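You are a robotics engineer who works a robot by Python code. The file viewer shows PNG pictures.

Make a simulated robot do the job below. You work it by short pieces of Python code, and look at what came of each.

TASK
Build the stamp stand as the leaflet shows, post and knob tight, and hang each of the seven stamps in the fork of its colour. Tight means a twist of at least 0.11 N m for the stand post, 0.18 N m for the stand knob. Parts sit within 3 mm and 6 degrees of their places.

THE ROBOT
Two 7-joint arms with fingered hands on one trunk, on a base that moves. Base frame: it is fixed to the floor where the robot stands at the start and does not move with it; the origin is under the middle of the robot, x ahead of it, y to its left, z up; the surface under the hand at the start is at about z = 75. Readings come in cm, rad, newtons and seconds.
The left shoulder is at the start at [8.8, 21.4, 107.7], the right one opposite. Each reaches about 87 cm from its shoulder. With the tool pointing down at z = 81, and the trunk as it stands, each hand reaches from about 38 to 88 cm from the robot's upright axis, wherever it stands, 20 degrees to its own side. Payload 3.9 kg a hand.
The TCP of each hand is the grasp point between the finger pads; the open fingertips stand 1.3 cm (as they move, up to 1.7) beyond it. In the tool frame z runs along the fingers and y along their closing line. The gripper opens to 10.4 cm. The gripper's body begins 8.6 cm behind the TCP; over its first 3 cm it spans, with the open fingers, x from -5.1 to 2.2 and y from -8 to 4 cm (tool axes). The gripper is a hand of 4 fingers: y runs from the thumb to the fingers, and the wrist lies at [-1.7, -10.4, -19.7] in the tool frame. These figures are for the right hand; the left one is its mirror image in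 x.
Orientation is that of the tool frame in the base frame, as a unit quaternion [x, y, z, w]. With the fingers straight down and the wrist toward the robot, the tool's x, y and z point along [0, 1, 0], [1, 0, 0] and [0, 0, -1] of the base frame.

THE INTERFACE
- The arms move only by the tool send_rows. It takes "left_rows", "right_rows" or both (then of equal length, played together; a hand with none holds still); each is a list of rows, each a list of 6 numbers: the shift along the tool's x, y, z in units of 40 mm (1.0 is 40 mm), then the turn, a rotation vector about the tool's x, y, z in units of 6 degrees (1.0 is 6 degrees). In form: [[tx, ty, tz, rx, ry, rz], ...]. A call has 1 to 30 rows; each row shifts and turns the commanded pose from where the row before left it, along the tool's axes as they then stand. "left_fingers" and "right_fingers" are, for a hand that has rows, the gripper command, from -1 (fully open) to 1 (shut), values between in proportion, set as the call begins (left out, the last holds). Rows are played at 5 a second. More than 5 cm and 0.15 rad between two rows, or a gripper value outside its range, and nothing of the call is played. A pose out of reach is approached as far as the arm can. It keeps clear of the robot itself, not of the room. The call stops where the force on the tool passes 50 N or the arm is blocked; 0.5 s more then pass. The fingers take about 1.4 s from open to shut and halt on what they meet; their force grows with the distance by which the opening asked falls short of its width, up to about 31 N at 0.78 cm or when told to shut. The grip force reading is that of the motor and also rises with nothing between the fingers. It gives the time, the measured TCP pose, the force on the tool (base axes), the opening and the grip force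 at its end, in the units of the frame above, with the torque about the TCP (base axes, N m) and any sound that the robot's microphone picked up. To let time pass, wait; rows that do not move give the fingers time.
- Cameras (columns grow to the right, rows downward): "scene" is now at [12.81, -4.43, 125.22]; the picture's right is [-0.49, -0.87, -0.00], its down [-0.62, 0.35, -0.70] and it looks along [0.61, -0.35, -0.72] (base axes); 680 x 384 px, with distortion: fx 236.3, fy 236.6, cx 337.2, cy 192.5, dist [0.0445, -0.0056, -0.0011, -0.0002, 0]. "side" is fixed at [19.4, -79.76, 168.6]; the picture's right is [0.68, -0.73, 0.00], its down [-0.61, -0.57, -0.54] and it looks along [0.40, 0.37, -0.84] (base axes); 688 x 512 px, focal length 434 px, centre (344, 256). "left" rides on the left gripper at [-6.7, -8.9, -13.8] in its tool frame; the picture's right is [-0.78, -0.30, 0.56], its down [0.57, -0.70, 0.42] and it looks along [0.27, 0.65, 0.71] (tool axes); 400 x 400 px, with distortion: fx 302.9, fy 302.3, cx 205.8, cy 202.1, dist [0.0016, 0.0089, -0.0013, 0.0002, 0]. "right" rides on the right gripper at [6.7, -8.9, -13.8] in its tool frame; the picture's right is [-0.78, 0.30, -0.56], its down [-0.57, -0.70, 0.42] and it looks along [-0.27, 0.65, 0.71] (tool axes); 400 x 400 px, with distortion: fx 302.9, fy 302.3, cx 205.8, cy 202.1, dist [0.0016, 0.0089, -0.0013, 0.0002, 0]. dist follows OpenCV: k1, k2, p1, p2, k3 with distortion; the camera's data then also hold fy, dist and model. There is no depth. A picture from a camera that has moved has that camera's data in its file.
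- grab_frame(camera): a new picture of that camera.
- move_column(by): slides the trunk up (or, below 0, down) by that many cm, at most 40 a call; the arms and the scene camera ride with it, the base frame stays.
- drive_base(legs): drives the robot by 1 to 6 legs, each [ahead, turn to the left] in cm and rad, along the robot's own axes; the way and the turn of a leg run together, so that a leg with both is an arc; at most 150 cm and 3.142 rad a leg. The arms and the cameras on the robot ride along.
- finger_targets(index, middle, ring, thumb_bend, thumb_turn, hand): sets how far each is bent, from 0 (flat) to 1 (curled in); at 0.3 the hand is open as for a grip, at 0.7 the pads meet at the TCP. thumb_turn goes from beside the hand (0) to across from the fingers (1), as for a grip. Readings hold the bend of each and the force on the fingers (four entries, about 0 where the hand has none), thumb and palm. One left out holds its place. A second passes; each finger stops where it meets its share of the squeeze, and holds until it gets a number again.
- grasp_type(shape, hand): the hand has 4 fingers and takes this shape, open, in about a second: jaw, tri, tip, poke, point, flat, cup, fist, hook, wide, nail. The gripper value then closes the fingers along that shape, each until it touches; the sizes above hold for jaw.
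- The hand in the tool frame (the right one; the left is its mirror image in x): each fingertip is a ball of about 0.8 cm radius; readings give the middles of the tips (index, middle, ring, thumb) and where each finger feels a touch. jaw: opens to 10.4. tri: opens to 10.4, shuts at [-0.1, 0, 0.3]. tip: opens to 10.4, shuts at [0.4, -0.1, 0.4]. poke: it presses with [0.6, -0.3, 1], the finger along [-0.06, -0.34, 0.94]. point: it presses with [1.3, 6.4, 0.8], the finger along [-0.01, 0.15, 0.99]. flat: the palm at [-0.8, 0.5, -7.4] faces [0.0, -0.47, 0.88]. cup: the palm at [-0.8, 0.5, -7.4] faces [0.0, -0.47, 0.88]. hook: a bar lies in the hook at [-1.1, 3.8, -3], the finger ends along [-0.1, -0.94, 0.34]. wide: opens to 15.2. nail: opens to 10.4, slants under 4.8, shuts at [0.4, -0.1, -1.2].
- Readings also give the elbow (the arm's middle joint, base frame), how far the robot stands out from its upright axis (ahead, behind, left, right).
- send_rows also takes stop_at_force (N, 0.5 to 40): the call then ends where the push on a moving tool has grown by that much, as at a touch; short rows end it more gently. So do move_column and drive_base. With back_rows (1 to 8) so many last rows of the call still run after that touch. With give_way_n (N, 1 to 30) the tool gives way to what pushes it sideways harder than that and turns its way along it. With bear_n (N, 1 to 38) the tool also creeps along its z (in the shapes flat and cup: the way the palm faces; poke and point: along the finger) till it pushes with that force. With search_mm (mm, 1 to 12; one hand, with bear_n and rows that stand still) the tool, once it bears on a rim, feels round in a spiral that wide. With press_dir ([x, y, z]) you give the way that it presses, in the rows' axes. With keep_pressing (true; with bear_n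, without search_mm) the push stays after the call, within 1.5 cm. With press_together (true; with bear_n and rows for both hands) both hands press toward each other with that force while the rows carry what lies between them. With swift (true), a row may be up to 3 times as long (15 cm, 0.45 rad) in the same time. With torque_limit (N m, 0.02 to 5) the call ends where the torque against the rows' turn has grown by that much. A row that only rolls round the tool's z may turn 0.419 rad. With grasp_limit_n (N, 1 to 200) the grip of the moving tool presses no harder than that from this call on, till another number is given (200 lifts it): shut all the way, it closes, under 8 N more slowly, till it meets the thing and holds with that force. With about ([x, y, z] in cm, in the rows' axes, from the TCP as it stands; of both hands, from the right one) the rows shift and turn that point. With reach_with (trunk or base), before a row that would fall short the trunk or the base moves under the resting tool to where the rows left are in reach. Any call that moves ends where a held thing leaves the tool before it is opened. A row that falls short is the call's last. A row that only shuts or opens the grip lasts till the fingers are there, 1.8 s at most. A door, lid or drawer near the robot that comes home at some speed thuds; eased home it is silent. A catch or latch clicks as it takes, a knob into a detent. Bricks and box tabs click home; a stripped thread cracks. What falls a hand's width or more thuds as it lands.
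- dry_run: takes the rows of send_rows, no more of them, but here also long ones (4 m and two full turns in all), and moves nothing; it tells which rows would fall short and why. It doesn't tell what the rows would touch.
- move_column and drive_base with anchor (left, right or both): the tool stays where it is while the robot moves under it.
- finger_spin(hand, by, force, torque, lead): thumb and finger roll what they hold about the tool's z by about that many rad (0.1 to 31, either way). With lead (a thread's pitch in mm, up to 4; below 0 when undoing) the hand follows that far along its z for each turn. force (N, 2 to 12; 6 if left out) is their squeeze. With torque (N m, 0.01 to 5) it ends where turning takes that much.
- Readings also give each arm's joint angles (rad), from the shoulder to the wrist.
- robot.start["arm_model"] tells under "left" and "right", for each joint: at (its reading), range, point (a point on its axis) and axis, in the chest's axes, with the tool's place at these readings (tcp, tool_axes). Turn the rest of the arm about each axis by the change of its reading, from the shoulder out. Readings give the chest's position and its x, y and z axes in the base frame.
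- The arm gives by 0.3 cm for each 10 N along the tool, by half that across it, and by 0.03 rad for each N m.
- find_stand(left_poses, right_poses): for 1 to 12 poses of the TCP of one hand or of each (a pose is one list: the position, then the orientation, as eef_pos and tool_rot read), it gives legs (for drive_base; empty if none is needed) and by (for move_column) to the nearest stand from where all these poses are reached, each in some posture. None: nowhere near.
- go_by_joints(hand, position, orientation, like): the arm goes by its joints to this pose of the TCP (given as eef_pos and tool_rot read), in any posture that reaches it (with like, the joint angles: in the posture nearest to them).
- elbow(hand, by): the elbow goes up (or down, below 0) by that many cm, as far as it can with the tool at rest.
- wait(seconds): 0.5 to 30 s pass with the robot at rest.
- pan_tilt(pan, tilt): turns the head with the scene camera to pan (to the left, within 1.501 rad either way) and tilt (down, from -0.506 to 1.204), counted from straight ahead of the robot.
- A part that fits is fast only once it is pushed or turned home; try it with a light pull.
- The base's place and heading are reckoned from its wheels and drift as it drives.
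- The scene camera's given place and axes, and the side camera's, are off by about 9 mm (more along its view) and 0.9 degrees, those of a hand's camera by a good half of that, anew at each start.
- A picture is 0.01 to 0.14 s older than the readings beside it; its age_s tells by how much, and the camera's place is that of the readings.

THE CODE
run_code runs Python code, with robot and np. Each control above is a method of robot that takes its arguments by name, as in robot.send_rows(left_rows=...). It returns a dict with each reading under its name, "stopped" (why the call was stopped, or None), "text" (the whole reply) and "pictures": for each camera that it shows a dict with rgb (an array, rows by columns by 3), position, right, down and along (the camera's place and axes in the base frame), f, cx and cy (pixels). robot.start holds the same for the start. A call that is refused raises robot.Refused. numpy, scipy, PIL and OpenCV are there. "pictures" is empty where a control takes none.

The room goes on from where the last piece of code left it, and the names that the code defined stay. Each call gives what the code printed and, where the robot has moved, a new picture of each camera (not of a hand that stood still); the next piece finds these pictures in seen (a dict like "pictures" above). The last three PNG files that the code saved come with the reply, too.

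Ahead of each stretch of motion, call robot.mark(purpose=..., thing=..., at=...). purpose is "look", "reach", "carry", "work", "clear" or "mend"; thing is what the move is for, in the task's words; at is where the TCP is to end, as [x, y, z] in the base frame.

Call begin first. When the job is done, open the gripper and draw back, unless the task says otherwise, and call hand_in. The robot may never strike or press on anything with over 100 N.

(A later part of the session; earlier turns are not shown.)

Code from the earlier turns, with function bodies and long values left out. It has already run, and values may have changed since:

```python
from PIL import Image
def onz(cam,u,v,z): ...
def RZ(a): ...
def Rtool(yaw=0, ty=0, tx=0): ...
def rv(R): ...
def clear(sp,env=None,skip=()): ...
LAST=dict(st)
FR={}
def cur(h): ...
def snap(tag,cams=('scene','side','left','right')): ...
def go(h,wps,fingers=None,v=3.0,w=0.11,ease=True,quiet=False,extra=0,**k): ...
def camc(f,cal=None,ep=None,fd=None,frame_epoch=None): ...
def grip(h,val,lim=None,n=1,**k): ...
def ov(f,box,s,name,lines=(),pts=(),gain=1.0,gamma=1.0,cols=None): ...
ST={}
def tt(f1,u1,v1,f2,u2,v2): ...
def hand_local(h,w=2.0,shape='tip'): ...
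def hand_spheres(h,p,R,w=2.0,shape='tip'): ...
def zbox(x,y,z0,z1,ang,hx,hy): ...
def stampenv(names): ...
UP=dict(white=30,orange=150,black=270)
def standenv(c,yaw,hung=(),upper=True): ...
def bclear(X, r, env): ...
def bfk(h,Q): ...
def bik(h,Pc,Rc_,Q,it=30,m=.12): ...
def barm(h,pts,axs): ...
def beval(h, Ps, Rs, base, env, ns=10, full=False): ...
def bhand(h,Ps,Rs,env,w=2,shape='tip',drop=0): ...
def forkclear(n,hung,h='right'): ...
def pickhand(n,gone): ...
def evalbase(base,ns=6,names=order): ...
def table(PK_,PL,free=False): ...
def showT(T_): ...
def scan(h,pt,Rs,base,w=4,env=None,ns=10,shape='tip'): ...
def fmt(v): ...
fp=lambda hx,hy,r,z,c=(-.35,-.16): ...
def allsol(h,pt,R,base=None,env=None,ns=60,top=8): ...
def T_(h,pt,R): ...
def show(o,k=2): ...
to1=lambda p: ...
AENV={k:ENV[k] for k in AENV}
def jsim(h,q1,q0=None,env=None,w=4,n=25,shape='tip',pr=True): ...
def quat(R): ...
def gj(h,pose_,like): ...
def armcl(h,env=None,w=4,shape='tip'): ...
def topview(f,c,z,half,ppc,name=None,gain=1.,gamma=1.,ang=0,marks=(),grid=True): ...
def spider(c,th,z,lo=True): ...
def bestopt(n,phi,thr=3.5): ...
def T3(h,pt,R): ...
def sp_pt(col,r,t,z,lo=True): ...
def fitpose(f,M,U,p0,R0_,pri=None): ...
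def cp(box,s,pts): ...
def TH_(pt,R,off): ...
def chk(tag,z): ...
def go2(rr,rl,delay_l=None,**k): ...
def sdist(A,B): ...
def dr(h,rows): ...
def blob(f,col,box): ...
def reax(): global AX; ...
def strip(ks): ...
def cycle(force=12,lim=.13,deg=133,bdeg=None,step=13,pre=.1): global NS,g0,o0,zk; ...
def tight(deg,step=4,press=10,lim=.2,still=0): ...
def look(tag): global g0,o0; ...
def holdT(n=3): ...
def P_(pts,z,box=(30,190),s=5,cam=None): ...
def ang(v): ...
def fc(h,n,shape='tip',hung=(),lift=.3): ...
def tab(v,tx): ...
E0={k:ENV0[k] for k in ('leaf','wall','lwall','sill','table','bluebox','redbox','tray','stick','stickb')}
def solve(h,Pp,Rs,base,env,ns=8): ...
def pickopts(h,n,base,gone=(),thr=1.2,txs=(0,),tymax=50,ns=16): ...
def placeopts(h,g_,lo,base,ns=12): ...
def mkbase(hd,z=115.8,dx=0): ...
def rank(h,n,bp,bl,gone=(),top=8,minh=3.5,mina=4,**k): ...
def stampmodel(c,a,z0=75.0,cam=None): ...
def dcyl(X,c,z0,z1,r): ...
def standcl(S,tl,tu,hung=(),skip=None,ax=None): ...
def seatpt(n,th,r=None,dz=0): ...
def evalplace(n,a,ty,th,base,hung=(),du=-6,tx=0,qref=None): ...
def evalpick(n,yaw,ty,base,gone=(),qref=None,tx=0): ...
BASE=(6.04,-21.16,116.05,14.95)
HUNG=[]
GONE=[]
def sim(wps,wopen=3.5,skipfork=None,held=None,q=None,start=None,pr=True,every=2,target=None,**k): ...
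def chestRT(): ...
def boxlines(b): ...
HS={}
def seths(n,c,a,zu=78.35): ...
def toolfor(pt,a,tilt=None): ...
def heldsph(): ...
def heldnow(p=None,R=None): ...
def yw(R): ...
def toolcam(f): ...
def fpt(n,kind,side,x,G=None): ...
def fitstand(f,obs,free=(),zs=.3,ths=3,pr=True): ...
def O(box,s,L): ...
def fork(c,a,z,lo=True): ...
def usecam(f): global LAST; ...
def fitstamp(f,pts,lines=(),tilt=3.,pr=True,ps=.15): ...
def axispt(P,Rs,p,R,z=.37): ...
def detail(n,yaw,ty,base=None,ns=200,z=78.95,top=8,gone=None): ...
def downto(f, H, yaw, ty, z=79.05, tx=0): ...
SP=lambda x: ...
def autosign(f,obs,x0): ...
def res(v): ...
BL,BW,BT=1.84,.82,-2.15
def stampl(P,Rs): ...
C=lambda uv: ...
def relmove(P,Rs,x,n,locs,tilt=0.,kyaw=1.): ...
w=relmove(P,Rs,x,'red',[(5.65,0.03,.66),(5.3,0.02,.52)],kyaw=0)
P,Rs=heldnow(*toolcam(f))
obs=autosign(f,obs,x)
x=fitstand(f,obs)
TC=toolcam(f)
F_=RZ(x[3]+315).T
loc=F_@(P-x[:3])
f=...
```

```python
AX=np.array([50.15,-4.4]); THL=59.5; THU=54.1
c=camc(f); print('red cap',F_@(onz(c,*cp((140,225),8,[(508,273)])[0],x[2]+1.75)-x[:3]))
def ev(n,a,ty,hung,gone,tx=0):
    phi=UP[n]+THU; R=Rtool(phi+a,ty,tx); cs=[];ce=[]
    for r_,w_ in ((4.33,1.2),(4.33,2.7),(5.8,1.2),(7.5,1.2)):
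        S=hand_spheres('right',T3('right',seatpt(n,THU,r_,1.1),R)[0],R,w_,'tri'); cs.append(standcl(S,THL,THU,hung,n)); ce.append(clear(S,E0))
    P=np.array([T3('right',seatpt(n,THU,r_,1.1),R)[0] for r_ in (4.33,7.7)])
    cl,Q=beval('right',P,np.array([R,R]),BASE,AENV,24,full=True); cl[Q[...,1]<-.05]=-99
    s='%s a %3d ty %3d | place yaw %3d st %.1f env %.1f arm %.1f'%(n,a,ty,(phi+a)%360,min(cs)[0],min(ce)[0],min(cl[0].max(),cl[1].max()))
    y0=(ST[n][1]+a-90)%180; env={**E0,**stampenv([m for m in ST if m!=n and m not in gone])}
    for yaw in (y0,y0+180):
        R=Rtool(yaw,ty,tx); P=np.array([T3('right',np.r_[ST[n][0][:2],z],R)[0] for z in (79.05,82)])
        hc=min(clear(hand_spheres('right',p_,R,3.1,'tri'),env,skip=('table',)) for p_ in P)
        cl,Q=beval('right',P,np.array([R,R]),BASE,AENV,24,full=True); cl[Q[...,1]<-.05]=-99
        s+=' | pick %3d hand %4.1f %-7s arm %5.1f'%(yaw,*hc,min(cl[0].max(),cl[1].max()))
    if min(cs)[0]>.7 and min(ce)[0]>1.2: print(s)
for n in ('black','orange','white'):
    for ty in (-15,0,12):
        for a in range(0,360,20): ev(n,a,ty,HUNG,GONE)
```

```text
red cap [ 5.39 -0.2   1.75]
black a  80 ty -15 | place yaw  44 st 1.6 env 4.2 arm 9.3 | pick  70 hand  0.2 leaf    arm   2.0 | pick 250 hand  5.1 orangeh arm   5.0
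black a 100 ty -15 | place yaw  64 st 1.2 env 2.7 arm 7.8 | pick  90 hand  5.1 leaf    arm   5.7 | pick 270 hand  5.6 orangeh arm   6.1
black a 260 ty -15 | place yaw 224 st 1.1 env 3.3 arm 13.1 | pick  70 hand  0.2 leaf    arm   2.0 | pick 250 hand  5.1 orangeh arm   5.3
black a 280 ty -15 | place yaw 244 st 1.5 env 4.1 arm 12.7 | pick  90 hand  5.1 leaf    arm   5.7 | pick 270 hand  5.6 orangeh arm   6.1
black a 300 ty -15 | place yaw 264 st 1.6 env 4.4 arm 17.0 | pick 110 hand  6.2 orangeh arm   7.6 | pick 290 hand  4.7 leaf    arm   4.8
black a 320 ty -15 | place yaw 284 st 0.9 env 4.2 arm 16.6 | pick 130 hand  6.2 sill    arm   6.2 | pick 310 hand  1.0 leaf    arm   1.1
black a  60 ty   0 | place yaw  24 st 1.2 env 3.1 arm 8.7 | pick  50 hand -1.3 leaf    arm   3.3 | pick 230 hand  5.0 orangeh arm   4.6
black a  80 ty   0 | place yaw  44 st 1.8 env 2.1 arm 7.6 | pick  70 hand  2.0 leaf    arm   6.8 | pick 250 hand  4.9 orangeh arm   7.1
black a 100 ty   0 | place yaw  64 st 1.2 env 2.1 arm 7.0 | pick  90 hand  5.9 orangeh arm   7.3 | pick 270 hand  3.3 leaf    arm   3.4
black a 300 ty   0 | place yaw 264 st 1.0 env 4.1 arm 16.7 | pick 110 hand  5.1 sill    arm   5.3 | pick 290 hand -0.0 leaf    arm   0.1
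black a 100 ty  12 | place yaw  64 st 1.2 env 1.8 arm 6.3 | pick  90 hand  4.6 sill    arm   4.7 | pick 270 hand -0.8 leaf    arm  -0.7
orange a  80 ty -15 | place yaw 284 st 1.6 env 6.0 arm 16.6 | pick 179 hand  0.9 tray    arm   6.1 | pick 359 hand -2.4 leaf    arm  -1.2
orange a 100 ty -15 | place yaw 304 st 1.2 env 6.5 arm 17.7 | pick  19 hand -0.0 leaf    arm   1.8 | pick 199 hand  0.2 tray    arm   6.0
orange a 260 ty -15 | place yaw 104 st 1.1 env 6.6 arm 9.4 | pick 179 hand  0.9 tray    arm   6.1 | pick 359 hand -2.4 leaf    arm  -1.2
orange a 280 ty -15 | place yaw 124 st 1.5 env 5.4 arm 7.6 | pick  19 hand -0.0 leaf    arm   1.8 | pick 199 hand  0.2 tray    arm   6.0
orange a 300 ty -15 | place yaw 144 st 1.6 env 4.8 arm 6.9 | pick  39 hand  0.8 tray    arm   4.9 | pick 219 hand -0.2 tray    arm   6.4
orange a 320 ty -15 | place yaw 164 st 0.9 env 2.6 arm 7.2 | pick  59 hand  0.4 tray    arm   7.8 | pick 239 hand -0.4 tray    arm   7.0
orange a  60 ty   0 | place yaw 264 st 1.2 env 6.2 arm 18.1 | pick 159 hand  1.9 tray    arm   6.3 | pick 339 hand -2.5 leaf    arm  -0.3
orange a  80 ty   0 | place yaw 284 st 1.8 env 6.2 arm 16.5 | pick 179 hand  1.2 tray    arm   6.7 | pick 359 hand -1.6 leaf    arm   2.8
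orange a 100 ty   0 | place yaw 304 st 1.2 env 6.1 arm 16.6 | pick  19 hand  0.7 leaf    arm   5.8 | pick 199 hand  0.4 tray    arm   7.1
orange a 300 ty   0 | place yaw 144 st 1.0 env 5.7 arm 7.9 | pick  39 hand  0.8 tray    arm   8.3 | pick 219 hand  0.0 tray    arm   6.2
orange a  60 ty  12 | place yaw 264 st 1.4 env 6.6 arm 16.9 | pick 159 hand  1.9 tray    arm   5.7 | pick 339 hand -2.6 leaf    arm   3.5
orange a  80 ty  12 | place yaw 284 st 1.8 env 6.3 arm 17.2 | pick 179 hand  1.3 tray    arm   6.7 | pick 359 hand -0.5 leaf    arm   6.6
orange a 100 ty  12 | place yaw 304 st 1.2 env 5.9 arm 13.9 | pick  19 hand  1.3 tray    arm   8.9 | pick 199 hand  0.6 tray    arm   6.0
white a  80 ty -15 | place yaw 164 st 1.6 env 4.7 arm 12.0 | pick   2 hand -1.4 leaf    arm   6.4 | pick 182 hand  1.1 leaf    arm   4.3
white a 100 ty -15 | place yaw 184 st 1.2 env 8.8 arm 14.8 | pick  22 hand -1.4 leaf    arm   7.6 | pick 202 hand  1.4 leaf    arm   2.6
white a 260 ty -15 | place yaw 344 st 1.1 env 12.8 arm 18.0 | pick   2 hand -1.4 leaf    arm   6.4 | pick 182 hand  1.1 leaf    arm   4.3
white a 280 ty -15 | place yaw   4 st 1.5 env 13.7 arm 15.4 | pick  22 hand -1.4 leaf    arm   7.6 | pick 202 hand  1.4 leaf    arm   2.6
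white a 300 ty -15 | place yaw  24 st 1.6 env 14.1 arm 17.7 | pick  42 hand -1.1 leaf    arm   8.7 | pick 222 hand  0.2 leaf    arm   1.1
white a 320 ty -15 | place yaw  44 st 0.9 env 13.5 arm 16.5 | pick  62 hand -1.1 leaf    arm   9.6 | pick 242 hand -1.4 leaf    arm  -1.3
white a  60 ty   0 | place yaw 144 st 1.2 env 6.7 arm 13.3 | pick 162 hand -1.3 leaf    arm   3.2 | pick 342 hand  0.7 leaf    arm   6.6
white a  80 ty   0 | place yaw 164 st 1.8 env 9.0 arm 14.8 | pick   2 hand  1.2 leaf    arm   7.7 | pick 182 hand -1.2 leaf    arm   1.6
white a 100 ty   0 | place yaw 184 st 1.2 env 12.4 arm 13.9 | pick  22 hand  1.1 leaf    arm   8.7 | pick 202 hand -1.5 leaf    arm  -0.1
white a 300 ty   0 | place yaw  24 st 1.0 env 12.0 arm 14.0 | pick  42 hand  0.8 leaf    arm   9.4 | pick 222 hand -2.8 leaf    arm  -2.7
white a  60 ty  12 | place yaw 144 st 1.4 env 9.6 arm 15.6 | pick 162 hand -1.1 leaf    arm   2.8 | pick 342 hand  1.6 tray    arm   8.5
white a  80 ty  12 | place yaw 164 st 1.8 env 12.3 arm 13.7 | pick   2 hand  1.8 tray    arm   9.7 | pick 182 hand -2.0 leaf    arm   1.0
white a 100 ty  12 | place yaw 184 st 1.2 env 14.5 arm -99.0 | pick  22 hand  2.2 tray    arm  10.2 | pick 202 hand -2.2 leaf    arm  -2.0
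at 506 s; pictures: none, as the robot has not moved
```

```python
Wh=ST['white'][0]; print(ST['white']); wy,wt_=2,12
p,R=cur('right'); er=RZ(14.5)[:,0]; et=RZ(104.5)[:,0]
w1=[(p+[0,0,1.5]+er*.2,R),(p+[0,0,2.7]+er*1.5,R),(p+[0,0,4.0]+er*3.6-et*.3,Rtool(113,16))]
o1=sim(w1,wopen=2.6,v=1.2,every=2,skipfork='red')
w2=[(np.array([61,-5,96.]),Rtool(106,10)),(np.array([61.5,-16,102.]),Rtool(95,4)),(np.array([60,-38,106.]),Rtool(68,2)),(np.array([54,-60,105.5]),Rtool(35,6)),(np.array([47.5,-69,95.]),Rtool(10,12)),(np.array([45.7,-65.5,86.]),Rtool(wy,14)),T3('right',[Wh[0],Wh[1]-.3,82.],Rtool(wy,wt_))]
o=sim(w2,q=o1[-1][2],start=o1[-1][:2],wopen=3.0,target='white',v=3.6,w=.125,every=1)
o2=sim([T3('right',[Wh[0],Wh[1],79.05],Rtool(wy,wt_))],q=o[-1][2],start=o[-1][:2],wopen=3.0,target='white',v=1,every=2)
```

```text
(array([ 45.56, -62.26,  79.2 ]), np.float64(12.17635630745912))
[55.2 -3.1 86.5] [ 1.54  0.5  -1.94  1.   -0.34  1.13  1.78] e0.0 arm 6.5 leaf hand 3.7 leaf st 0.3 sred 
[55.8 -3.  88.2] [ 1.56  0.5  -1.94  0.99 -0.34  1.16  1.79] e0.0 arm 7.7 leaf hand 4.9 leaf st 1.0 sred 
[57.7 -2.6 89.5] [ 1.58  0.49 -1.93  0.93 -0.32  1.18  1.79] e0.0 arm 8.5 sill hand 6.4 leaf st 2.4 sred 
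[58.8 -2.5 90.1] [ 1.58  0.5  -1.92  0.92 -0.32  1.16  1.78] e0.0 arm 7.9 sill hand 6.9 leaf st 3.3 sred 
7 rows; max err 0.02 minq2 0.48 arm 6.5 leaf hand 3.7 leaf stand 0.3 sred obj 99.0 
[59.3 -2.8 91.2] [ 1.6   0.54 -1.92  0.96 -0.33  1.14  1.8 ] e0.0 arm 7.7 sill hand 7.4 leaf st 4.2 fblack 
[60.2 -3.6 93.5] [ 1.64  0.61 -1.91  1.04 -0.34  1.1   1.84] e0.0 arm 7.4 sill hand 8.6 leaf st 4.8 fblack 
[61.  -5.1 96.2] [ 1.69  0.73 -1.9   1.17 -0.37  1.03  1.89] e0.0 arm 7.9 sill hand 10.0 leaf st 5.8 fblack 
[61.2 -7.6 98.3] [ 1.73  0.85 -1.91  1.29 -0.41  0.98  1.93] e0.0 arm 9.0 sill hand 9.0 leaf st 6.4 fblack 
[ 61.4 -10.8 100. ] [ 1.77  0.98 -1.92  1.41 -0.44  0.95  1.97] e0.0 arm 10.2 sill hand 7.5 leaf st 8.0 fblack 
[ 61.5 -14.3 101.4] [ 1.8   1.12 -1.93  1.52 -0.48  0.92  1.99] e0.0 arm 11.4 sill hand 6.8 leaf st 10.3 fblack 
[ 61.5 -17.6 102.5] [ 1.83  1.24 -1.95  1.6  -0.52  0.9   2.03] e0.0 arm 12.4 sill hand 5.9 leaf st 12.5 fblack 
[ 61.4 -20.9 103.4] [ 1.86  1.35 -1.98  1.67 -0.55  0.89  2.07] e0.0 arm 13.5 sill hand 6.0 leaf st 15.0 fblack 
[ 61.2 -24.3 104.2] [ 1.89  1.47 -2.01  1.73 -0.59  0.9   2.11] e0.0 arm 14.5 sill hand 6.6 leaf st 17.8 fblack 
[ 61.  -27.8 104.9] [ 1.92  1.59 -2.03  1.78 -0.64  0.91  2.15] e0.0 arm 15.6 sill hand 7.1 leaf st 20.7 fblack 
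[ 60.7 -31.3 105.5] [ 1.95  1.7  -2.05  1.81 -0.69  0.94  2.19] e0.0 arm 16.6 sill hand 7.6 leaf st 23.7 fblack 
[ 60.3 -34.8 105.9] [ 1.97  1.82 -2.06  1.84 -0.75  0.97  2.22] e0.0 arm 17.4 leaf hand 7.8 leaf st 26.6 fblack 
[ 60.  -38.2 106. ] [ 1.98  1.92 -2.06  1.85 -0.8   0.99  2.24] e0.0 arm 17.3 leaf hand 7.7 leaf st 29.6 fblack 
[ 59.5 -41.7 106. ] [ 1.98  2.03 -2.06  1.86 -0.84  1.03  2.27] e0.0 arm 17.0 leaf hand 7.4 leaf st 32.6 fblack 
[ 58.7 -45.3 106. ] [ 1.97  2.13 -2.05  1.86 -0.88  1.06  2.3 ] e0.0 arm 16.6 leaf hand 6.9 leaf st 35.9 fblack 
[ 57.8 -49.  105.9] [ 1.96  2.23 -2.04  1.85 -0.91  1.1   2.31] e0.0 arm 16.2 leaf hand 6.3 leaf st 39.2 fblack 
[ 56.8 -52.5 105.8] [ 1.95  2.32 -2.02  1.84 -0.94  1.13  2.33] e0.0 arm 15.7 leaf hand 5.6 leaf st 42.5 fblack 
[ 55.7 -55.8 105.7] [ 1.93  2.4  -2.    1.82 -0.96  1.16  2.34] e0.0 arm 15.6 leaf hand 4.8 leaf st 45.7 fblack 
[ 54.6 -58.7 105.6] [ 1.91  2.47 -1.98  1.8  -0.98  1.18  2.36] e0.0 arm 16.0 leaf hand 4.1 leaf st 48.6 fblack 
[ 53.3 -61.4 105.2] [ 1.89  2.53 -1.97  1.79 -0.99  1.18  2.38] e0.0 arm 16.5 leaf hand 4.3 leaf st 50.3 forange 
[ 51.8 -64.1 103.4] [ 1.22  2.54 -1.74  1.85 -0.51  0.92  2.1 ] e0.1 arm 16.3 leaf hand 4.3 leaf st 51.0 forange 
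[ 50.  -66.6 100.7] [ 1.01  2.54 -1.76  1.86 -0.27  0.83  1.94] e0.7 arm 16.1 leaf hand 5.4 leaf st 51.0 forange 
[ 48.5 -68.4  97.6] [ 0.79  2.54 -1.77  1.92  0.04  0.72  1.71] e0.6 arm 15.9 leaf hand 7.1 leaf st 50.9 forange 
[ 47.4 -69.   94.6] [ 0.62  2.54 -1.77  2.03  0.33  0.61  1.49] e0.1 arm 15.3 leaf hand 8.3 leaf st 50.7 forange 
[ 46.6 -68.2  91.5] [ 0.7   2.51 -1.88  2.09  0.4   0.51  1.4 ] e0.0 arm 14.0 leaf hand 8.0 stick st 50.8 forange 
[ 45.9 -66.7  88.1] [ 0.82  2.48 -2.01  2.15  0.48  0.38  1.29] e0.0 arm 12.3 leaf hand 5.7 stick st 50.8 forange 
[ 45.6 -64.9  85.1] [ 1.    2.45 -2.18  2.2   0.58  0.25  1.15] e0.0 arm 10.1 leaf hand 4.8 tray st 50.8 forange 
[ 45.6 -63.4  83.2] [ 1.17  2.46 -2.32  2.24  0.62  0.13  1.03] e0.0 arm 8.3 leaf hand 3.6 tray st 50.3 fyellow 
[ 45.6 -62.5  82.4] [ 1.27  2.47 -2.41  2.25  0.63  0.08  0.98] e0.0 arm 7.3 leaf hand 3.5 tray st 49.5 fyellow 
29 rows; max err 0.68 minq2 0.54 arm 7.3 leaf hand 3.5 tray stand 4.2 fblack obj 99.0 
[ 45.6 -62.5  82. ] [ 1.29  2.47 -2.43  2.25  0.63  0.07  0.97] e0.0 arm 7.2 leaf hand 3.4 tray st 49.5 fyellow 
[ 45.6 -62.3  80.4] [ 1.41  2.47 -2.54  2.23  0.71  0.03  0.85] e0.0 arm 6.6 leaf hand 2.7 tray st 49.1 fyellow 
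[ 45.6 -62.2  79.4] [ 1.5   2.49 -2.54  2.25  1.21 -0.07  0.36] e0.1 arm 6.4 leaf hand 1.8 tray st 48.8 fyellow 
5 rows; max err 0.15 minq2 2.47 arm 6.4 leaf hand 1.8 tray stand 48.8 fyellow obj 99.0
at 506 s; pictures: none, as the robot has not moved
```

```python
for yaw,ty in ((2,12),(345,12),(20,12),(2,20),(20,20)):
    print(yaw,ty); detail('white',yaw,ty,top=7,ns=150)
```

```text
2 12
  9.6 [ 0.84  2.24 -1.87  2.01 -2.6  -0.21 -1.74] env 6.3 leaf elbow [ 20. -67. 129.]
  9.6 [ 0.02  2.2  -1.24  1.94 -2.   -0.42 -2.17] env 6.3 leaf elbow [ 26. -65. 131.]
  9.6 [ 0.39  2.2  -1.53  1.96 -2.2  -0.33 -2.05] env 6.3 leaf elbow [ 24. -66. 130.]
  8.9 [-0.73  2.42 -0.68  2.26  1.95  0.72  0.34] env 6.3 leaf elbow [ 33. -60. 132.]
  8.6 [-0.18  2.26 -1.09  2.29  1.88  0.49  0.22] env 6.3 leaf elbow [ 27. -63. 132.]
  8.4 [2.84 1.61 2.12 2.19 1.87 0.52 0.17] env 6.3 leaf elbow [ 28. -64. 132.]
  8.3 [-0.99  0.74  0.6   1.88 -1.58  0.77  2.69] env 6.3 leaf elbow [  2. -64. 106.]
345 12
  8.7 [-0.66  0.18  0.86  2.04 -2.15  1.15  2.88] env 5.2 leaf elbow [  3. -51.  93.]
  8.6 [ 0.76  2.24 -1.96  2.03 -1.58 -0.25 -2.58] env 5.2 leaf elbow [ 20. -66. 130.]
  8.6 [-0.03  2.23 -1.3   2.04 -1.41 -0.44 -2.53] env 5.2 leaf elbow [ 26. -64. 131.]
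  8.6 [ 1.09  2.3  -2.21  2.02 -1.74 -0.13 -2.52] env 5.2 leaf elbow [ 17. -67. 128.]
  8.6 [-0.46  2.3  -0.96  2.03 -1.33 -0.56 -2.47] env 5.2 leaf elbow [ 29. -62. 132.]
  8.6 [ 1.24  2.36 -2.26  2.04 -2.05 -0.03 -2.25] env 5.2 leaf elbow [ 16. -67. 127.]
  8.6 [ 1.19  2.35 -2.15  2.13 -2.66  0.08 -1.58] env 5.2 leaf elbow [ 16. -67. 128.]
20 12
  10.1 [ 2.53  1.62  2.45  1.73 -2.21 -0.64 -2.16] env 6.5 stick elbow [ 31. -64. 131.]
  10.1 [-0.26  2.2  -0.93  1.84 -2.33 -0.57 -2.02] env 6.5 stick elbow [ 28. -64. 130.]
  10.1 [ 0.04  2.17 -1.16  1.87 -2.49 -0.51 -1.92] env 6.5 stick elbow [ 26. -65. 130.]
  10.1 [ 0.61  2.19 -1.9   2.14  0.91  0.41  0.67] env 6.5 stick elbow [ 22. -66. 129.]
  10.1 [ 0.28  2.19 -1.59  2.16  1.08  0.46  0.58] env 6.5 stick elbow [ 24. -66. 130.]
  10.1 [-0.2   2.22 -1.16  2.16  1.27  0.55  0.5 ] env 6.5 stick elbow [ 27. -64. 131.]
  10.1 [-0.57  2.3  -0.85  2.15  1.42  0.67  0.45] env 6.5 stick elbow [ 30. -62. 132.]
2 20
  9.1 [-0.28  2.18 -1.    1.84 -2.06 -0.6  -1.97] env 5.6 stick elbow [ 28. -65. 130.]
  9.1 [ 0.07  2.16 -1.28  1.86 -2.21 -0.53 -1.9 ] env 5.6 stick elbow [ 26. -66. 130.]
  9.1 [ 0.38  2.16 -1.54  1.88 -2.35 -0.47 -1.82] env 5.6 stick elbow [ 24. -66. 129.]
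  9.1 [ 0.7   2.17 -1.8   1.9  -2.53 -0.42 -1.71] env 5.6 stick elbow [ 22. -67. 129.]
  9.1 [ 1.21  2.3  -2.45  2.14  0.88  0.29  0.86] env 5.6 stick elbow [ 17. -67. 127.]
  9.1 [ 0.88  2.23 -2.15  2.18  1.17  0.36  0.68] env 5.6 stick elbow [ 20. -67. 129.]
  9.1 [ 0.46  2.19 -1.77  2.2   1.35  0.44  0.6 ] env 5.6 stick elbow [ 23. -66. 130.]
20 20
  9.1 [-0.61  2.18 -0.65  1.71 -2.33 -0.75 -1.89] env 5.6 stick elbow [ 30. -64. 129.]
  9.1 [-0.21  2.12 -0.95  1.75 -2.52 -0.67 -1.79] env 5.6 stick elbow [ 27. -65. 129.]
  9.1 [ 0.09  2.11 -1.21  1.78 -2.63 -0.64 -1.73] env 5.6 stick elbow [ 26. -66. 129.]
  9.1 [ 1.55  2.32 -2.39  1.91  2.74 -0.54 -1.12] env 5.6 stick elbow [ 17. -68. 124.]
  9.1 [-0.72  0.59  0.69  2.03  1.5  -1.26 -0.45] env 5.6 stick elbow [  6. -61.  99.]
  9.1 [-0.51  2.2  -0.93  2.03  1.12  0.73  0.75] env 5.6 stick elbow [ 29. -64. 130.]
  9.1 [-0.84  2.31 -0.68  2.02  1.29  0.84  0.69] env 5.6 stick elbow [ 32. -62. 130.]
at 506 s; pictures: none, as the robot has not moved
```

```python
wy,wt_=6,13
w2=[(np.array([61.5,-6,93.5]),Rtool(106,10)),(np.array([63,-18,95.5]),Rtool(97,5)),(np.array([63,-40,96.]),Rtool(82,4)),(np.array([61,-60,94.]),Rtool(62,8)),(np.array([53,-68.5,90.]),Rtool(32,14)),(np.array([46.8,-65.5,85.]),Rtool(wy+6,15)),T3('right',[Wh[0],Wh[1]-.2,82.],Rtool(wy,wt_))]
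o=sim(w2,q=o1[-1][2],start=o1[-1][:2],wopen=3.0,target='white',v=3.6,w=.125,every=2)
o2=sim([T3('right',[Wh[0],Wh[1],79.05],Rtool(wy,wt_))],q=o[-1][2],start=o[-1][:2],wopen=3.0,target='white',v=1,every=2)
st=o2[-1][:2]; q_=o2[-1][2]
HS['p']=st[1].T@(np.r_[Wh[:2],78.35]-st[0]); HS['R']=st[1].T@RZ(12.2)
aw=THU+30+90
pre=toolfor(seatpt('white',THU,7.5,.55),aw); print(pre[0],yw(pre[1]))
wb=[(st[0]+[0,-.4,3],st[1]),(np.array([47.5,-66.5,87.]),Rtool(wy+10,15)),(np.array([54,-69,92.5]),Rtool(36,12)),(np.array([61.5,-59,97.]),Rtool(68,6)),(np.array([62.5,-36,101.]),Rtool(98,3)),(np.array([60,-12,102.]),Rtool(130,3)),(np.array([55,1.5,99.]),Rtool(156,7)),(np.array([51.6,4.3,95.5]),Rtool(165,11)),pre]
ob=sim(wb,q=q_,start=st,wopen=1.2,target='white',held=heldsph(),v=3.6,w=.135,every=2)
```

```text
[59.5 -3.1 91. ] [ 1.6   0.55 -1.92  0.97 -0.33  1.14  1.8 ] e0.0 arm 7.6 sill hand 7.1 leaf st 4.1 sred 
[61.8 -7.3 93.9] [ 1.65  0.77 -1.91  1.19 -0.39  1.    1.85] e0.0 arm 7.0 sill hand 8.3 leaf st 4.5 fblack 
[ 62.9 -14.5  95.2] [ 1.67  1.02 -1.93  1.4  -0.45  0.92  1.86] e0.0 arm 7.0 sill hand 8.5 leaf st 7.4 fblack 
[ 63.  -21.7  95.6] [ 1.67  1.25 -1.95  1.55 -0.5   0.89  1.84] e0.0 arm 7.6 sill hand 7.0 leaf st 12.1 fblack 
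[ 63.  -28.9  95.9] [ 1.65  1.45 -1.98  1.63 -0.52  0.91  1.81] e0.0 arm 8.1 sill hand 8.0 leaf st 18.1 fblack 
[ 63.  -36.1  96. ] [ 1.64  1.62 -2.01  1.65 -0.53  0.95  1.75] e0.0 arm 8.8 sill hand 9.0 leaf st 24.6 fblack 
[ 62.9 -43.3  95.9] [ 1.61  1.76 -2.03  1.62 -0.52  1.    1.7 ] e0.0 arm 9.5 sill hand 9.0 leaf st 31.4 fblack 
[ 62.4 -51.   95.3] [ 1.56  1.86 -2.06  1.54 -0.47  1.06  1.63] e0.0 arm 9.4 sill hand 8.4 leaf st 38.7 fblack 
[ 61.4 -57.9  94.4] [ 1.51  1.92 -2.11  1.44 -0.4   1.1   1.57] e0.0 arm 9.9 sill hand 8.6 leaf st 45.0 fyellow 
[ 59.5 -63.3  93.2] [ 1.47  2.   -2.16  1.41 -0.31  1.07  1.58] e0.0 arm 12.1 sill hand 9.8 leaf st 49.3 forange 
[ 55.3 -67.7  91.2] [ 1.42  2.14 -2.23  1.47 -0.24  0.98  1.62] e0.0 arm 13.7 leaf hand 9.7 leaf st 49.9 forange 
[ 50.8 -68.   88.6] [ 1.39  2.31 -2.3   1.67 -0.21  0.77  1.68] e0.0 arm 13.1 leaf hand 7.5 orangeh st 50.4 forange 
[ 46.6 -65.2  84.7] [ 1.4   2.47 -2.44  1.92 -0.19  0.47  1.71] e0.0 arm 10.6 leaf hand 4.3 tray st 50.8 forange 
[ 45.6 -62.4  82.4] [ 1.44  2.51 -2.54  2.06 -0.17  0.25  1.66] e0.0 arm 7.6 leaf hand 3.7 tray st 49.2 fyellow 
27 rows; max err 0.01 minq2 0.55 arm 6.9 sill hand 3.6 tray stand 4.1 sred obj 99.0 
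[ 45.6 -62.4  82. ] [ 1.42  2.49 -2.54  2.08 -0.06  0.23  1.56] e0.0 arm 7.5 leaf hand 3.5 tray st 49.2 fyellow 
[ 45.6 -62.3  80.4] [ 1.37  2.42 -2.54  2.15  0.44  0.16  1.1 ] e0.0 arm 7.0 leaf hand 2.7 tray st 49.1 fyellow 
[ 45.6 -62.2  79.4] [ 1.37  2.38 -2.54  2.17  0.71  0.13  0.85] e0.0 arm 6.7 stick hand 1.7 tray st 49.1 fyellow 
5 rows; max err 0.02 minq2 2.38 arm 6.7 stick hand 1.7 tray stand 49.1 fyellow obj 99.0 
[50.92  3.04 93.91] 167.9
[ 45.6 -62.3  80.7] [ 1.27  2.39 -2.44  2.2   0.69  0.15  0.89] e0.0 arm 7.1 leaf hand 2.9 tray st 49.2 fyellow obj 4.0 tray
[ 46.6 -65.3  85.6] [ 0.76  2.35 -1.98  2.08  0.52  0.46  1.18] e0.0 arm 10.7 leaf hand 5.3 tray st 50.5 forange obj 2.6 tray
[ 50.8 -68.3  90.3] [ 0.59  2.27 -1.71  1.78  0.25  0.77  1.38] e0.0 arm 13.4 leaf hand 8.6 leaf st 50.2 forange obj 6.2 orangeh
[ 55.7 -68.4  93.6] [ 0.56  2.14 -1.5   1.51  0.03  1.    1.46] e0.0 arm 15.0 leaf hand 10.0 leaf st 49.8 forange obj 9.1 orangeh
[ 60.  -63.5  95.8] [ 0.61  2.02 -1.31  1.41 -0.22  1.12  1.52] e0.0 arm 11.6 sill hand 9.3 sill st 49.4 forange obj 11.4 leaf
[ 61.7 -57.4  97.4] [ 0.68  1.93 -1.18  1.43 -0.42  1.2   1.56] e0.0 arm 9.9 sill hand 8.9 sill st 45.3 fblack obj 11.3 leaf
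[ 62.1 -50.7  99. ] [ 0.76  1.85 -1.1   1.49 -0.55  1.23  1.64] e0.0 arm 10.0 sill hand 9.6 sill st 39.2 fblack obj 10.7 leaf
[ 62.4 -43.3 100.2] [ 0.87  1.72 -1.05  1.53 -0.69  1.28  1.74] e0.0 arm 9.3 sill hand 8.9 leaf st 32.6 fblack obj 10.0 leaf
[ 62.5 -36.  101. ] [ 0.99  1.54 -1.04  1.53 -0.82  1.33  1.82] e0.0 arm 8.7 sill hand 7.9 leaf st 26.3 fblack obj 9.3 leaf
[ 62.2 -28.8 101.5] [ 1.11  1.34 -1.06  1.47 -0.9   1.39  1.85] e0.0 arm 8.4 sill hand 6.6 leaf st 20.5 fblack obj 8.3 leaf
[ 61.5 -21.6 101.8] [ 1.22  1.13 -1.1   1.38 -0.94  1.45  1.84] e0.0 arm 8.7 sill hand 4.9 leaf st 15.0 fblack obj 6.8 leaf
[ 60.4 -14.6 102. ] [ 1.32  0.9  -1.14  1.25 -0.97  1.5   1.79] e0.0 arm 9.3 sill hand 4.9 leaf st 10.7 fblack obj 5.8 leaf
[ 59.   -7.5 101.6] [ 1.43  0.64 -1.2   1.01 -0.97  1.6   1.68] e0.0 arm 9.9 sill hand 9.5 leaf st 7.9 knob obj 5.2 fblack
[ 56.4  -0.7 100. ] [ 1.52  0.32 -1.27  0.69 -0.97  1.72  1.49] e0.0 arm 10.0 leaf hand 14.8 leaf st 5.4 knob obj 4.4 fwhite
[52.4  4.  96.6] [ 1.6  -0.06 -1.38  0.2  -0.96  1.88  1.24] e0.0 arm 8.9 leaf hand 16.8 leaf st 3.6 fwhite obj 1.8 fwhite
[50.9  3.  93.9] [ 1.58 -0.1  -1.56  0.19 -0.85  1.91  1.17] e0.0 arm 7.8 leaf hand 15.8 leaf st 0.8 fwhite obj 1.1 fwhite
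31 rows; max err 0.12 minq2 -0.16 arm 7.1 leaf hand 2.9 tray stand 0.8 fwhite obj 1.1 fwhite
at 506 s; pictures: none, as the robot has not moved
```

```python
for ty in (-26,-20):
    for a in (60,70,80,90): ev('white',a,ty,HUNG,GONE)
for ty in (5,9):
    for a in (60,70,80): ev('white',a,ty,HUNG,GONE)
```

```text
white a  80 ty -26 | place yaw 164 st 1.3 env 1.7 arm 8.8 | pick   2 hand -1.7 leaf    arm -99.0 | pick 182 hand  1.8 leaf    arm   7.3
white a  90 ty -26 | place yaw 174 st 1.5 env 4.0 arm 10.3 | pick  12 hand -2.1 leaf    arm   7.0 | pick 192 hand  2.2 leaf    arm   6.4
white a  70 ty -20 | place yaw 154 st 1.0 env 1.9 arm 9.3 | pick 172 hand  1.1 leaf    arm   6.5 | pick 352 hand -2.2 leaf    arm   5.7
white a  80 ty -20 | place yaw 164 st 1.5 env 3.3 arm 10.6 | pick   2 hand -1.6 leaf    arm   6.4 | pick 182 hand  1.4 leaf    arm   5.6
white a  90 ty -20 | place yaw 174 st 1.5 env 5.4 arm 12.1 | pick  12 hand -2.1 leaf    arm   6.9 | pick 192 hand  1.8 leaf    arm   4.7
white a  60 ty   5 | place yaw 144 st 1.4 env 7.9 arm 14.5 | pick 162 hand -1.0 leaf    arm   2.7 | pick 342 hand  1.5 leaf    arm   7.3
white a  70 ty   5 | place yaw 154 st 1.8 env 9.0 arm 14.9 | pick 172 hand -1.6 leaf    arm   2.0 | pick 352 hand  2.1 leaf    arm   8.0
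white a  80 ty   5 | place yaw 164 st 1.8 env 10.4 arm 12.7 | pick   2 hand  2.1 leaf    arm   8.4 | pick 182 hand -1.9 leaf    arm   1.3
white a  60 ty   9 | place yaw 144 st 1.4 env 8.9 arm 15.5 | pick 162 hand -1.0 leaf    arm   2.7 | pick 342 hand  1.7 tray    arm   8.0
white a  70 ty   9 | place yaw 154 st 1.8 env 10.0 arm 16.1 | pick 172 hand -1.5 leaf    arm   2.0 | pick 352 hand  2.1 tray    arm   8.6
white a  80 ty   9 | place yaw 164 st 1.8 env 11.5 arm 14.2 | pick   2 hand  2.0 tray    arm   9.1 | pick 182 hand -2.0 leaf    arm   1.1
at 506 s; pictures: none, as the robot has not moved
```

```python
wy,wt_=191,-23
w2=[(np.array([60.5,-6,95.]),Rtool(118,9)),(np.array([60.5,-18,101.]),Rtool(130,0)),(np.array([59.5,-40,101.]),Rtool(155,-10)),(np.array([57,-60,96.5]),Rtool(178,-18)),(np.array([50,-66.5,89.]),Rtool(189,-23)),(np.array([46.3,-64.3,84.5]),Rtool(wy,-24)),T3('right',[Wh[0],Wh[1]-.2,81.9],Rtool(wy,wt_))]
o=sim(w2,q=o1[-1][2],start=o1[-1][:2],wopen=3.0,target='white',v=3.6,w=.125,every=2)
o2=sim([T3('right',[Wh[0],Wh[1],78.95],Rtool(wy,wt_))],q=o[-1][2],start=o[-1][:2],wopen=3.0,target='white',v=1,every=2)
st=o2[-1][:2]; q_=o2[-1][2]
HS['p']=st[1].T@(np.r_[Wh[:2],78.35]-st[0]); HS['R']=st[1].T@RZ(12.2)
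aw=THU+30-90
pre=toolfor(seatpt('white',THU,7.6,.55),aw); print(pre[0],yw(pre[1]))
wb=[(st[0]+[0,-.5,3],st[1]),(np.array([48,-66,88.]),Rtool(wy,-24)),(np.array([56,-63,98.]),Rtool(186,-20)),(np.array([59.5,-40,104.]),Rtool(180,-14)),(np.array([59,-14,104.]),Rtool(175,-14)),(np.array([55,1.5,100.]),Rtool(173,-19)),(np.array([51.6,4.5,95.7]),Rtool(173,-22)),pre]
ob=sim(wb,q=q_,start=st,wopen=1.2,target='white',held=heldsph(),v=3.6,w=.135,every=2)
oc=sim([toolfor(seatpt('white',THU,4.33,.35),aw)],q=ob[-1][2],start=ob[-1][:2],wopen=2.7,skipfork='white',v=1,every=2)
```

```text
[59.2 -3.1 91.1] [ 1.6   0.53 -1.92  0.95 -0.33  1.17  1.77] e0.0 arm 7.6 sill hand 7.4 leaf st 4.1 sred 
[60.5 -6.5 95.5] [ 1.67  0.7  -1.89  1.1  -0.39  1.17  1.69] e0.0 arm 7.1 sill hand 10.1 leaf st 3.9 fblack 
[ 60.5 -12.5  99.5] [ 1.72  0.92 -1.86  1.29 -0.45  1.22  1.58] e0.0 arm 8.4 sill hand 6.9 leaf st 7.5 fblack 
[ 60.5 -19.2 101. ] [ 1.71  1.12 -1.85  1.42 -0.5   1.29  1.41] e0.0 arm 9.1 sill hand 2.7 leaf st 11.9 fblack 
[ 60.3 -26.1 101. ] [ 1.68  1.28 -1.85  1.48 -0.55  1.39  1.2 ] e0.0 arm 8.7 sill hand 2.9 leaf st 16.9 fblack 
[ 59.9 -33.1 101. ] [ 1.65  1.43 -1.85  1.5  -0.6   1.51  0.96] e0.0 arm 8.4 sill hand 3.0 leaf st 23.2 fblack 
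[ 59.5 -40.1 101. ] [ 1.63  1.56 -1.86  1.49 -0.66  1.64  0.71] e0.0 arm 8.5 sill hand 3.1 leaf st 29.5 fblack 
[ 59.  -47.4 100.3] [ 1.59  1.64 -1.88  1.41 -0.72  1.77  0.43] e0.0 arm 7.9 sill hand 3.0 leaf st 36.3 fblack 
[ 58.2 -54.5  98.6] [ 1.53  1.69 -1.91  1.29 -0.81  1.87  0.11] e0.0 arm 7.2 sill hand 2.6 leaf st 43.1 fblack 
[ 56.9 -60.2  96.4] [ 1.47  1.71 -1.94  1.19 -0.88  1.91 -0.19] e0.0 arm 6.4 sill hand 2.5 leaf st 47.7 forange 
[ 53.3 -65.   92.4] [ 1.38  1.77 -1.99  1.19 -0.94  1.85 -0.45] e0.0 arm 6.6 sill hand 4.0 leaf st 47.9 forange 
[ 48.6 -66.1  87.6] [ 1.3   1.82 -2.05  1.29 -0.96  1.72 -0.58] e0.0 arm 8.1 leaf hand 5.1 leaf st 48.2 forange 
[ 45.8 -63.4  83.1] [ 1.25  1.82 -2.09  1.43 -0.95  1.57 -0.54] e0.0 arm 4.9 leaf hand 2.7 leaf st 48.2 forange 
[ 45.6 -62.7  82.2] [ 1.24  1.8  -2.09  1.45 -0.95  1.54 -0.52] e0.0 arm 4.4 leaf hand 2.1 leaf st 48.1 forange 
26 rows; max err 0.02 minq2 0.53 arm 4.4 leaf hand 2.1 leaf stand 3.9 fblack obj 99.0 
[ 45.6 -62.7  81.9] [ 1.23  1.8  -2.1   1.45 -0.94  1.53 -0.52] e0.0 arm 4.5 leaf hand 2.2 leaf st 48.1 forange 
[ 45.6 -62.5  80.2] [ 1.2   1.76 -2.11  1.42 -0.92  1.49 -0.53] e0.0 arm 5.0 leaf hand 2.5 leaf st 47.8 forange 
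[ 45.6 -62.5  79.2] [ 1.19  1.73 -2.12  1.41 -0.9   1.47 -0.54] e0.0 arm 5.4 leaf hand 2.8 table st 47.6 forange 
5 rows; max err 0.02 minq2 1.73 arm 4.5 leaf hand 2.2 leaf stand 47.6 forange obj 99.0 
[50.9   2.93 93.73] 172.9
[ 45.6 -62.6  80.4] [ 1.21  1.76 -2.11  1.42 -0.92  1.49 -0.53] e0.0 arm 5.0 leaf hand 2.5 leaf st 47.8 forange obj 4.0 tray
[ 46.7 -65.   85.7] [ 1.28  1.84 -2.07  1.38 -0.97  1.65 -0.57] e0.0 arm 6.2 leaf hand 4.2 leaf st 48.4 forange obj 3.0 tray
[ 50.5 -65.6  91.6] [ 1.37  1.83 -2.    1.27 -0.99  1.83 -0.53] e0.0 arm 8.7 sill hand 4.3 leaf st 48.3 forange obj 7.2 orangeh
[ 55.3 -63.7  97. ] [ 1.46  1.75 -1.93  1.15 -0.99  1.98 -0.42] e0.0 arm 7.1 sill hand 2.6 leaf st 47.9 forange obj 7.0 leaf
[ 57.2 -60.1  99.9] [ 1.76  1.69 -2.2   1.17 -0.91  1.98 -0.29] e0.0 arm 8.6 sill hand 3.3 leaf st 47.9 forange obj 6.4 leaf
[ 58.5 -53.3 102.2] [ 1.82  1.63 -2.16  1.27 -0.83  1.96 -0.06] e0.0 arm 9.1 wall hand 4.7 leaf st 43.6 fblack obj 6.4 leaf
[ 59.3 -45.3 103.7] [ 1.86  1.53 -2.12  1.36 -0.73  1.89  0.17] e0.0 arm 8.7 wall hand 5.4 leaf st 36.4 fblack obj 6.0 leaf
[ 59.5 -37.9 104. ] [ 1.87  1.41 -2.09  1.41 -0.64  1.8   0.34] e0.0 arm 9.1 wall hand 5.0 leaf st 29.7 fblack obj 5.4 leaf
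[ 59.4 -30.9 104. ] [ 1.87  1.28 -2.06  1.42 -0.55  1.71  0.47] e0.0 arm 9.9 wall hand 4.4 leaf st 23.4 fblack obj 4.6 leaf
[ 59.3 -23.8 104. ] [ 1.87  1.12 -2.02  1.38 -0.47  1.63  0.57] e0.0 arm 10.8 wall hand 3.7 leaf st 17.5 fblack obj 3.8 leaf
[ 59.1 -16.8 104. ] [ 1.87  0.95 -1.99  1.29 -0.4   1.58  0.66] e0.0 arm 11.3 sill hand 3.1 leaf st 13.0 fblack obj 2.9 leaf
[ 58.6  -9.7 103.7] [ 1.86  0.78 -1.96  1.18 -0.33  1.52  0.72] e0.0 arm 11.8 sill hand 6.3 leaf st 9.9 knob obj 6.9 leaf
[ 56.8  -2.6 101.9] [ 1.83  0.61 -1.93  1.1  -0.28  1.43  0.76] e0.0 arm 12.6 sill hand 12.0 leaf st 6.4 knob obj 4.3 knob
[54.2  2.6 99.1] [ 1.8   0.5  -1.91  1.08 -0.26  1.31  0.78] e0.0 arm 14.2 sill hand 12.1 leaf st 5.4 fwhite obj 2.6 fwhite
[51.2  3.9 94.6] [ 1.74  0.5  -1.9   1.2  -0.29  1.14  0.76] e0.0 arm 9.8 leaf hand 7.9 leaf st 1.6 fwhite obj 1.7 fwhite
[50.9  2.9 93.7] [ 1.72  0.53 -1.9   1.25 -0.3   1.11  0.75] e0.0 arm 8.8 leaf hand 6.5 leaf st 0.3 fwhite obj 1.1 fwhite
30 rows; max err 0.02 minq2 0.47 arm 4.6 leaf hand 2.5 leaf stand 0.3 fwhite obj 1.1 fwhite
[50.9  2.7 93.7] [ 1.72  0.54 -1.9   1.26 -0.31  1.1   0.75] e0.0 arm 8.8 leaf hand 6.3 leaf st 3.9 knob 
[50.7  1.3 93.6] [ 1.72  0.59 -1.91  1.32 -0.32  1.09  0.74] e0.0 arm 8.4 leaf hand 5.3 leaf st 3.1 knob 
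[50.6 -0.1 93.5] [ 1.72  0.64 -1.91  1.37 -0.33  1.08  0.74] e0.0 arm 8.1 leaf hand 4.4 leaf st 2.2 knob 
[50.6 -0.3 93.5] [ 1.72  0.64 -1.91  1.38 -0.33  1.08  0.74] e0.0 arm 8.0 leaf hand 4.3 leaf st 2.0 knob 
6 rows; max err 0.01 minq2 0.54 arm 8.0 leaf hand 4.3 leaf stand 2.0 knob obj 99.0
at 506 s; pictures: none, as the robot has not moved
```

```python
c0=camc(FR['righty0']); c1=camc(FR['rightt0']); c2=camc(FR['rightg5'])
print('gusset rear corner',onz(c0,162,127,75.3),onz(c1,166,184.5,75.3),onz(c2,23,164,75.3))
print('gusset front',onz(c0,25,53,75.3))
print('foot corner',onz(c0,200,100,75.3),onz(c1,123.5,203.5,75.3),'foot edge',onz(c0,1,345,75.3))
cs=camc(FR['sidec0']); print('foot -y rear corner',onz(cs,383.5,335.5,75.3),'front',onz(cs,322,388,75.3))
Image.fromarray(FR['righty0']['rgb']).resize((800,800),Image.LANCZOS).save('a.png')
ov(FR['rightt1'],np.array([120,20,400,260]),4,'b.png',gamma=.9)
ov(FR['sidec0'],np.array([300,270,400,400]),8,'c.png')
```

```text
gusset rear corner [ 55.85 -26.01  75.3 ] [ 55.68 -25.72  75.3 ] [ 55.86 -25.37  75.3 ]
gusset front [ 38.91 -24.13  75.3 ]
foot corner [ 58.   -18.25  75.3 ] [ 57.61 -17.48  75.3 ] foot edge [ 54.97 -49.72  75.3 ]
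foot -y rear corner [ 53.62 -59.27  75.3 ] front [ 35.65 -57.46  75.3 ]
at 506 s; pictures: a.png, b.png, c.png
```

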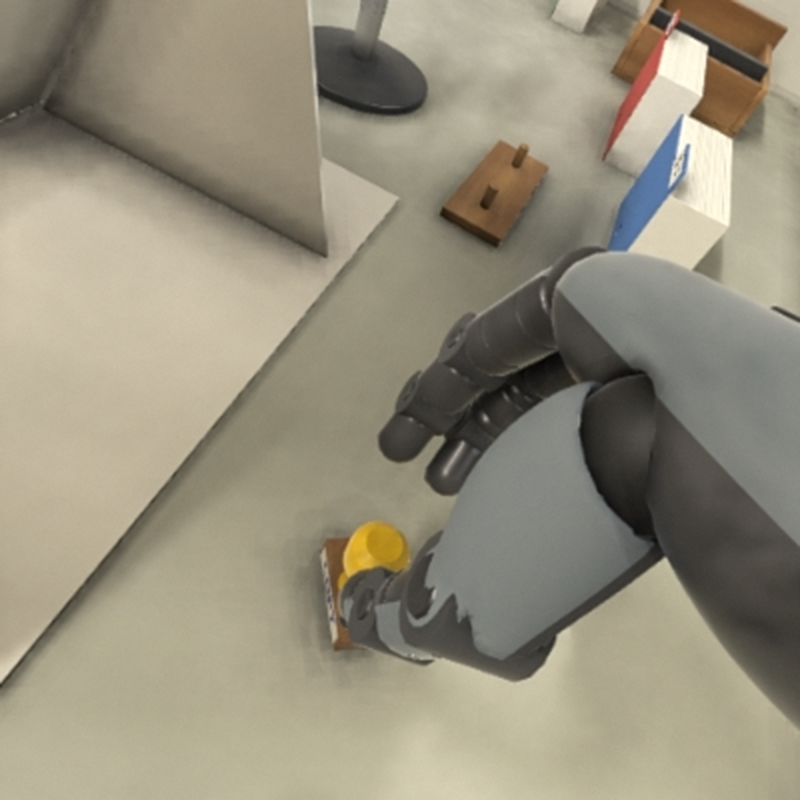

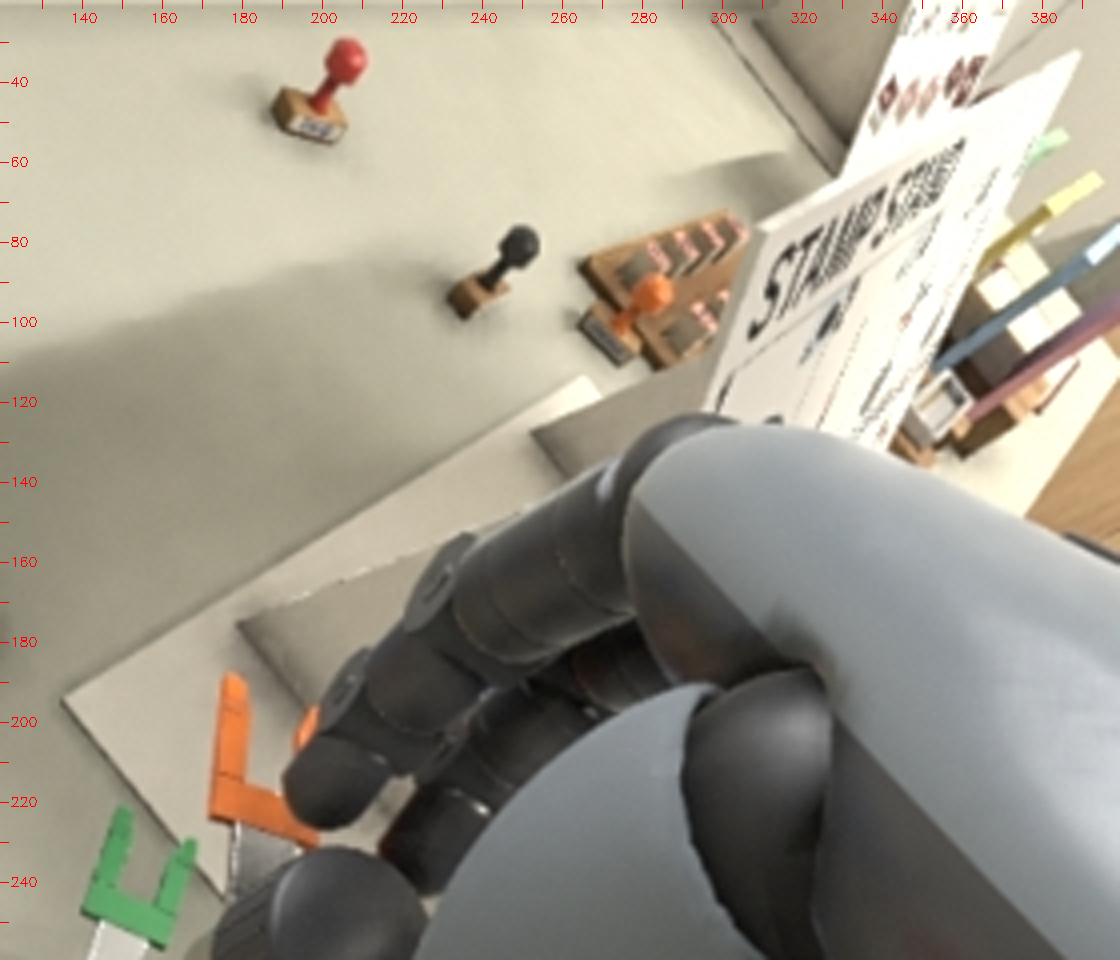

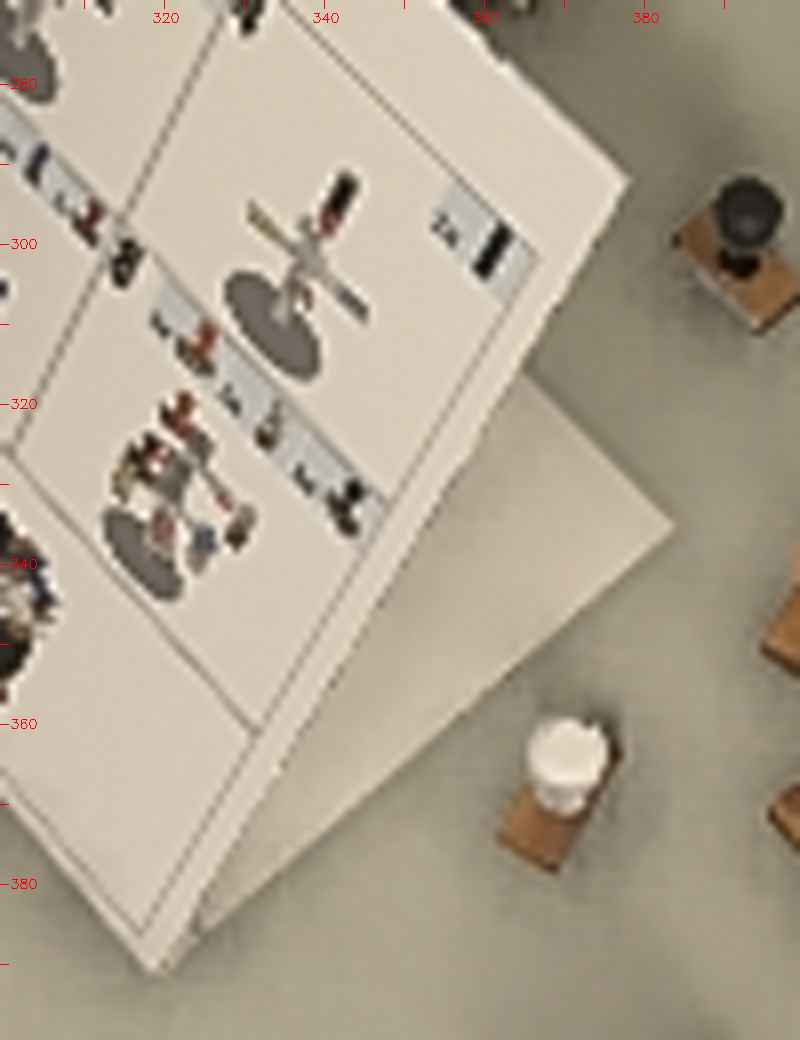

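```python
def onplane(c,u,v,p0,n):
    a=c['position']; d=onz(c,u,v,a[2]-10)-a; return a+d*((p0-a)@n)/(d@n)
nl=-E0['leaf'][1][:,0]; g0=np.array([55.8,-25.8,75.3]); print(nl)
for uv in ((160,80),(156,2)): print(onplane(c0,*uv,g0,nl))
c3=camc(FR['rightt1']); print('2nd gusset',onz(c3,*cp((120,20),4,[(530,432)])[0],75.3),'edge pt',onplane(c3,*cp((120,20),4,[(700,362)])[0],np.array([53.3,-51,75.3]),nl))
for uv in ((28,100),(40,25)): print(onplane(c2,*uv,g0,nl))
```

```text
[0.1 1.  0. ]
[ 54.48 -25.67  80.28]
[ 52.81 -25.51  86.55]
2nd gusset [ 53.23 -50.53  75.3 ] edge pt [ 50.25 -50.71  84.42]
[ 53.82 -25.61  82.94]
[ 51.66 -25.4   89.57]
at 506 s; pictures: none, as the robot has not moved
```

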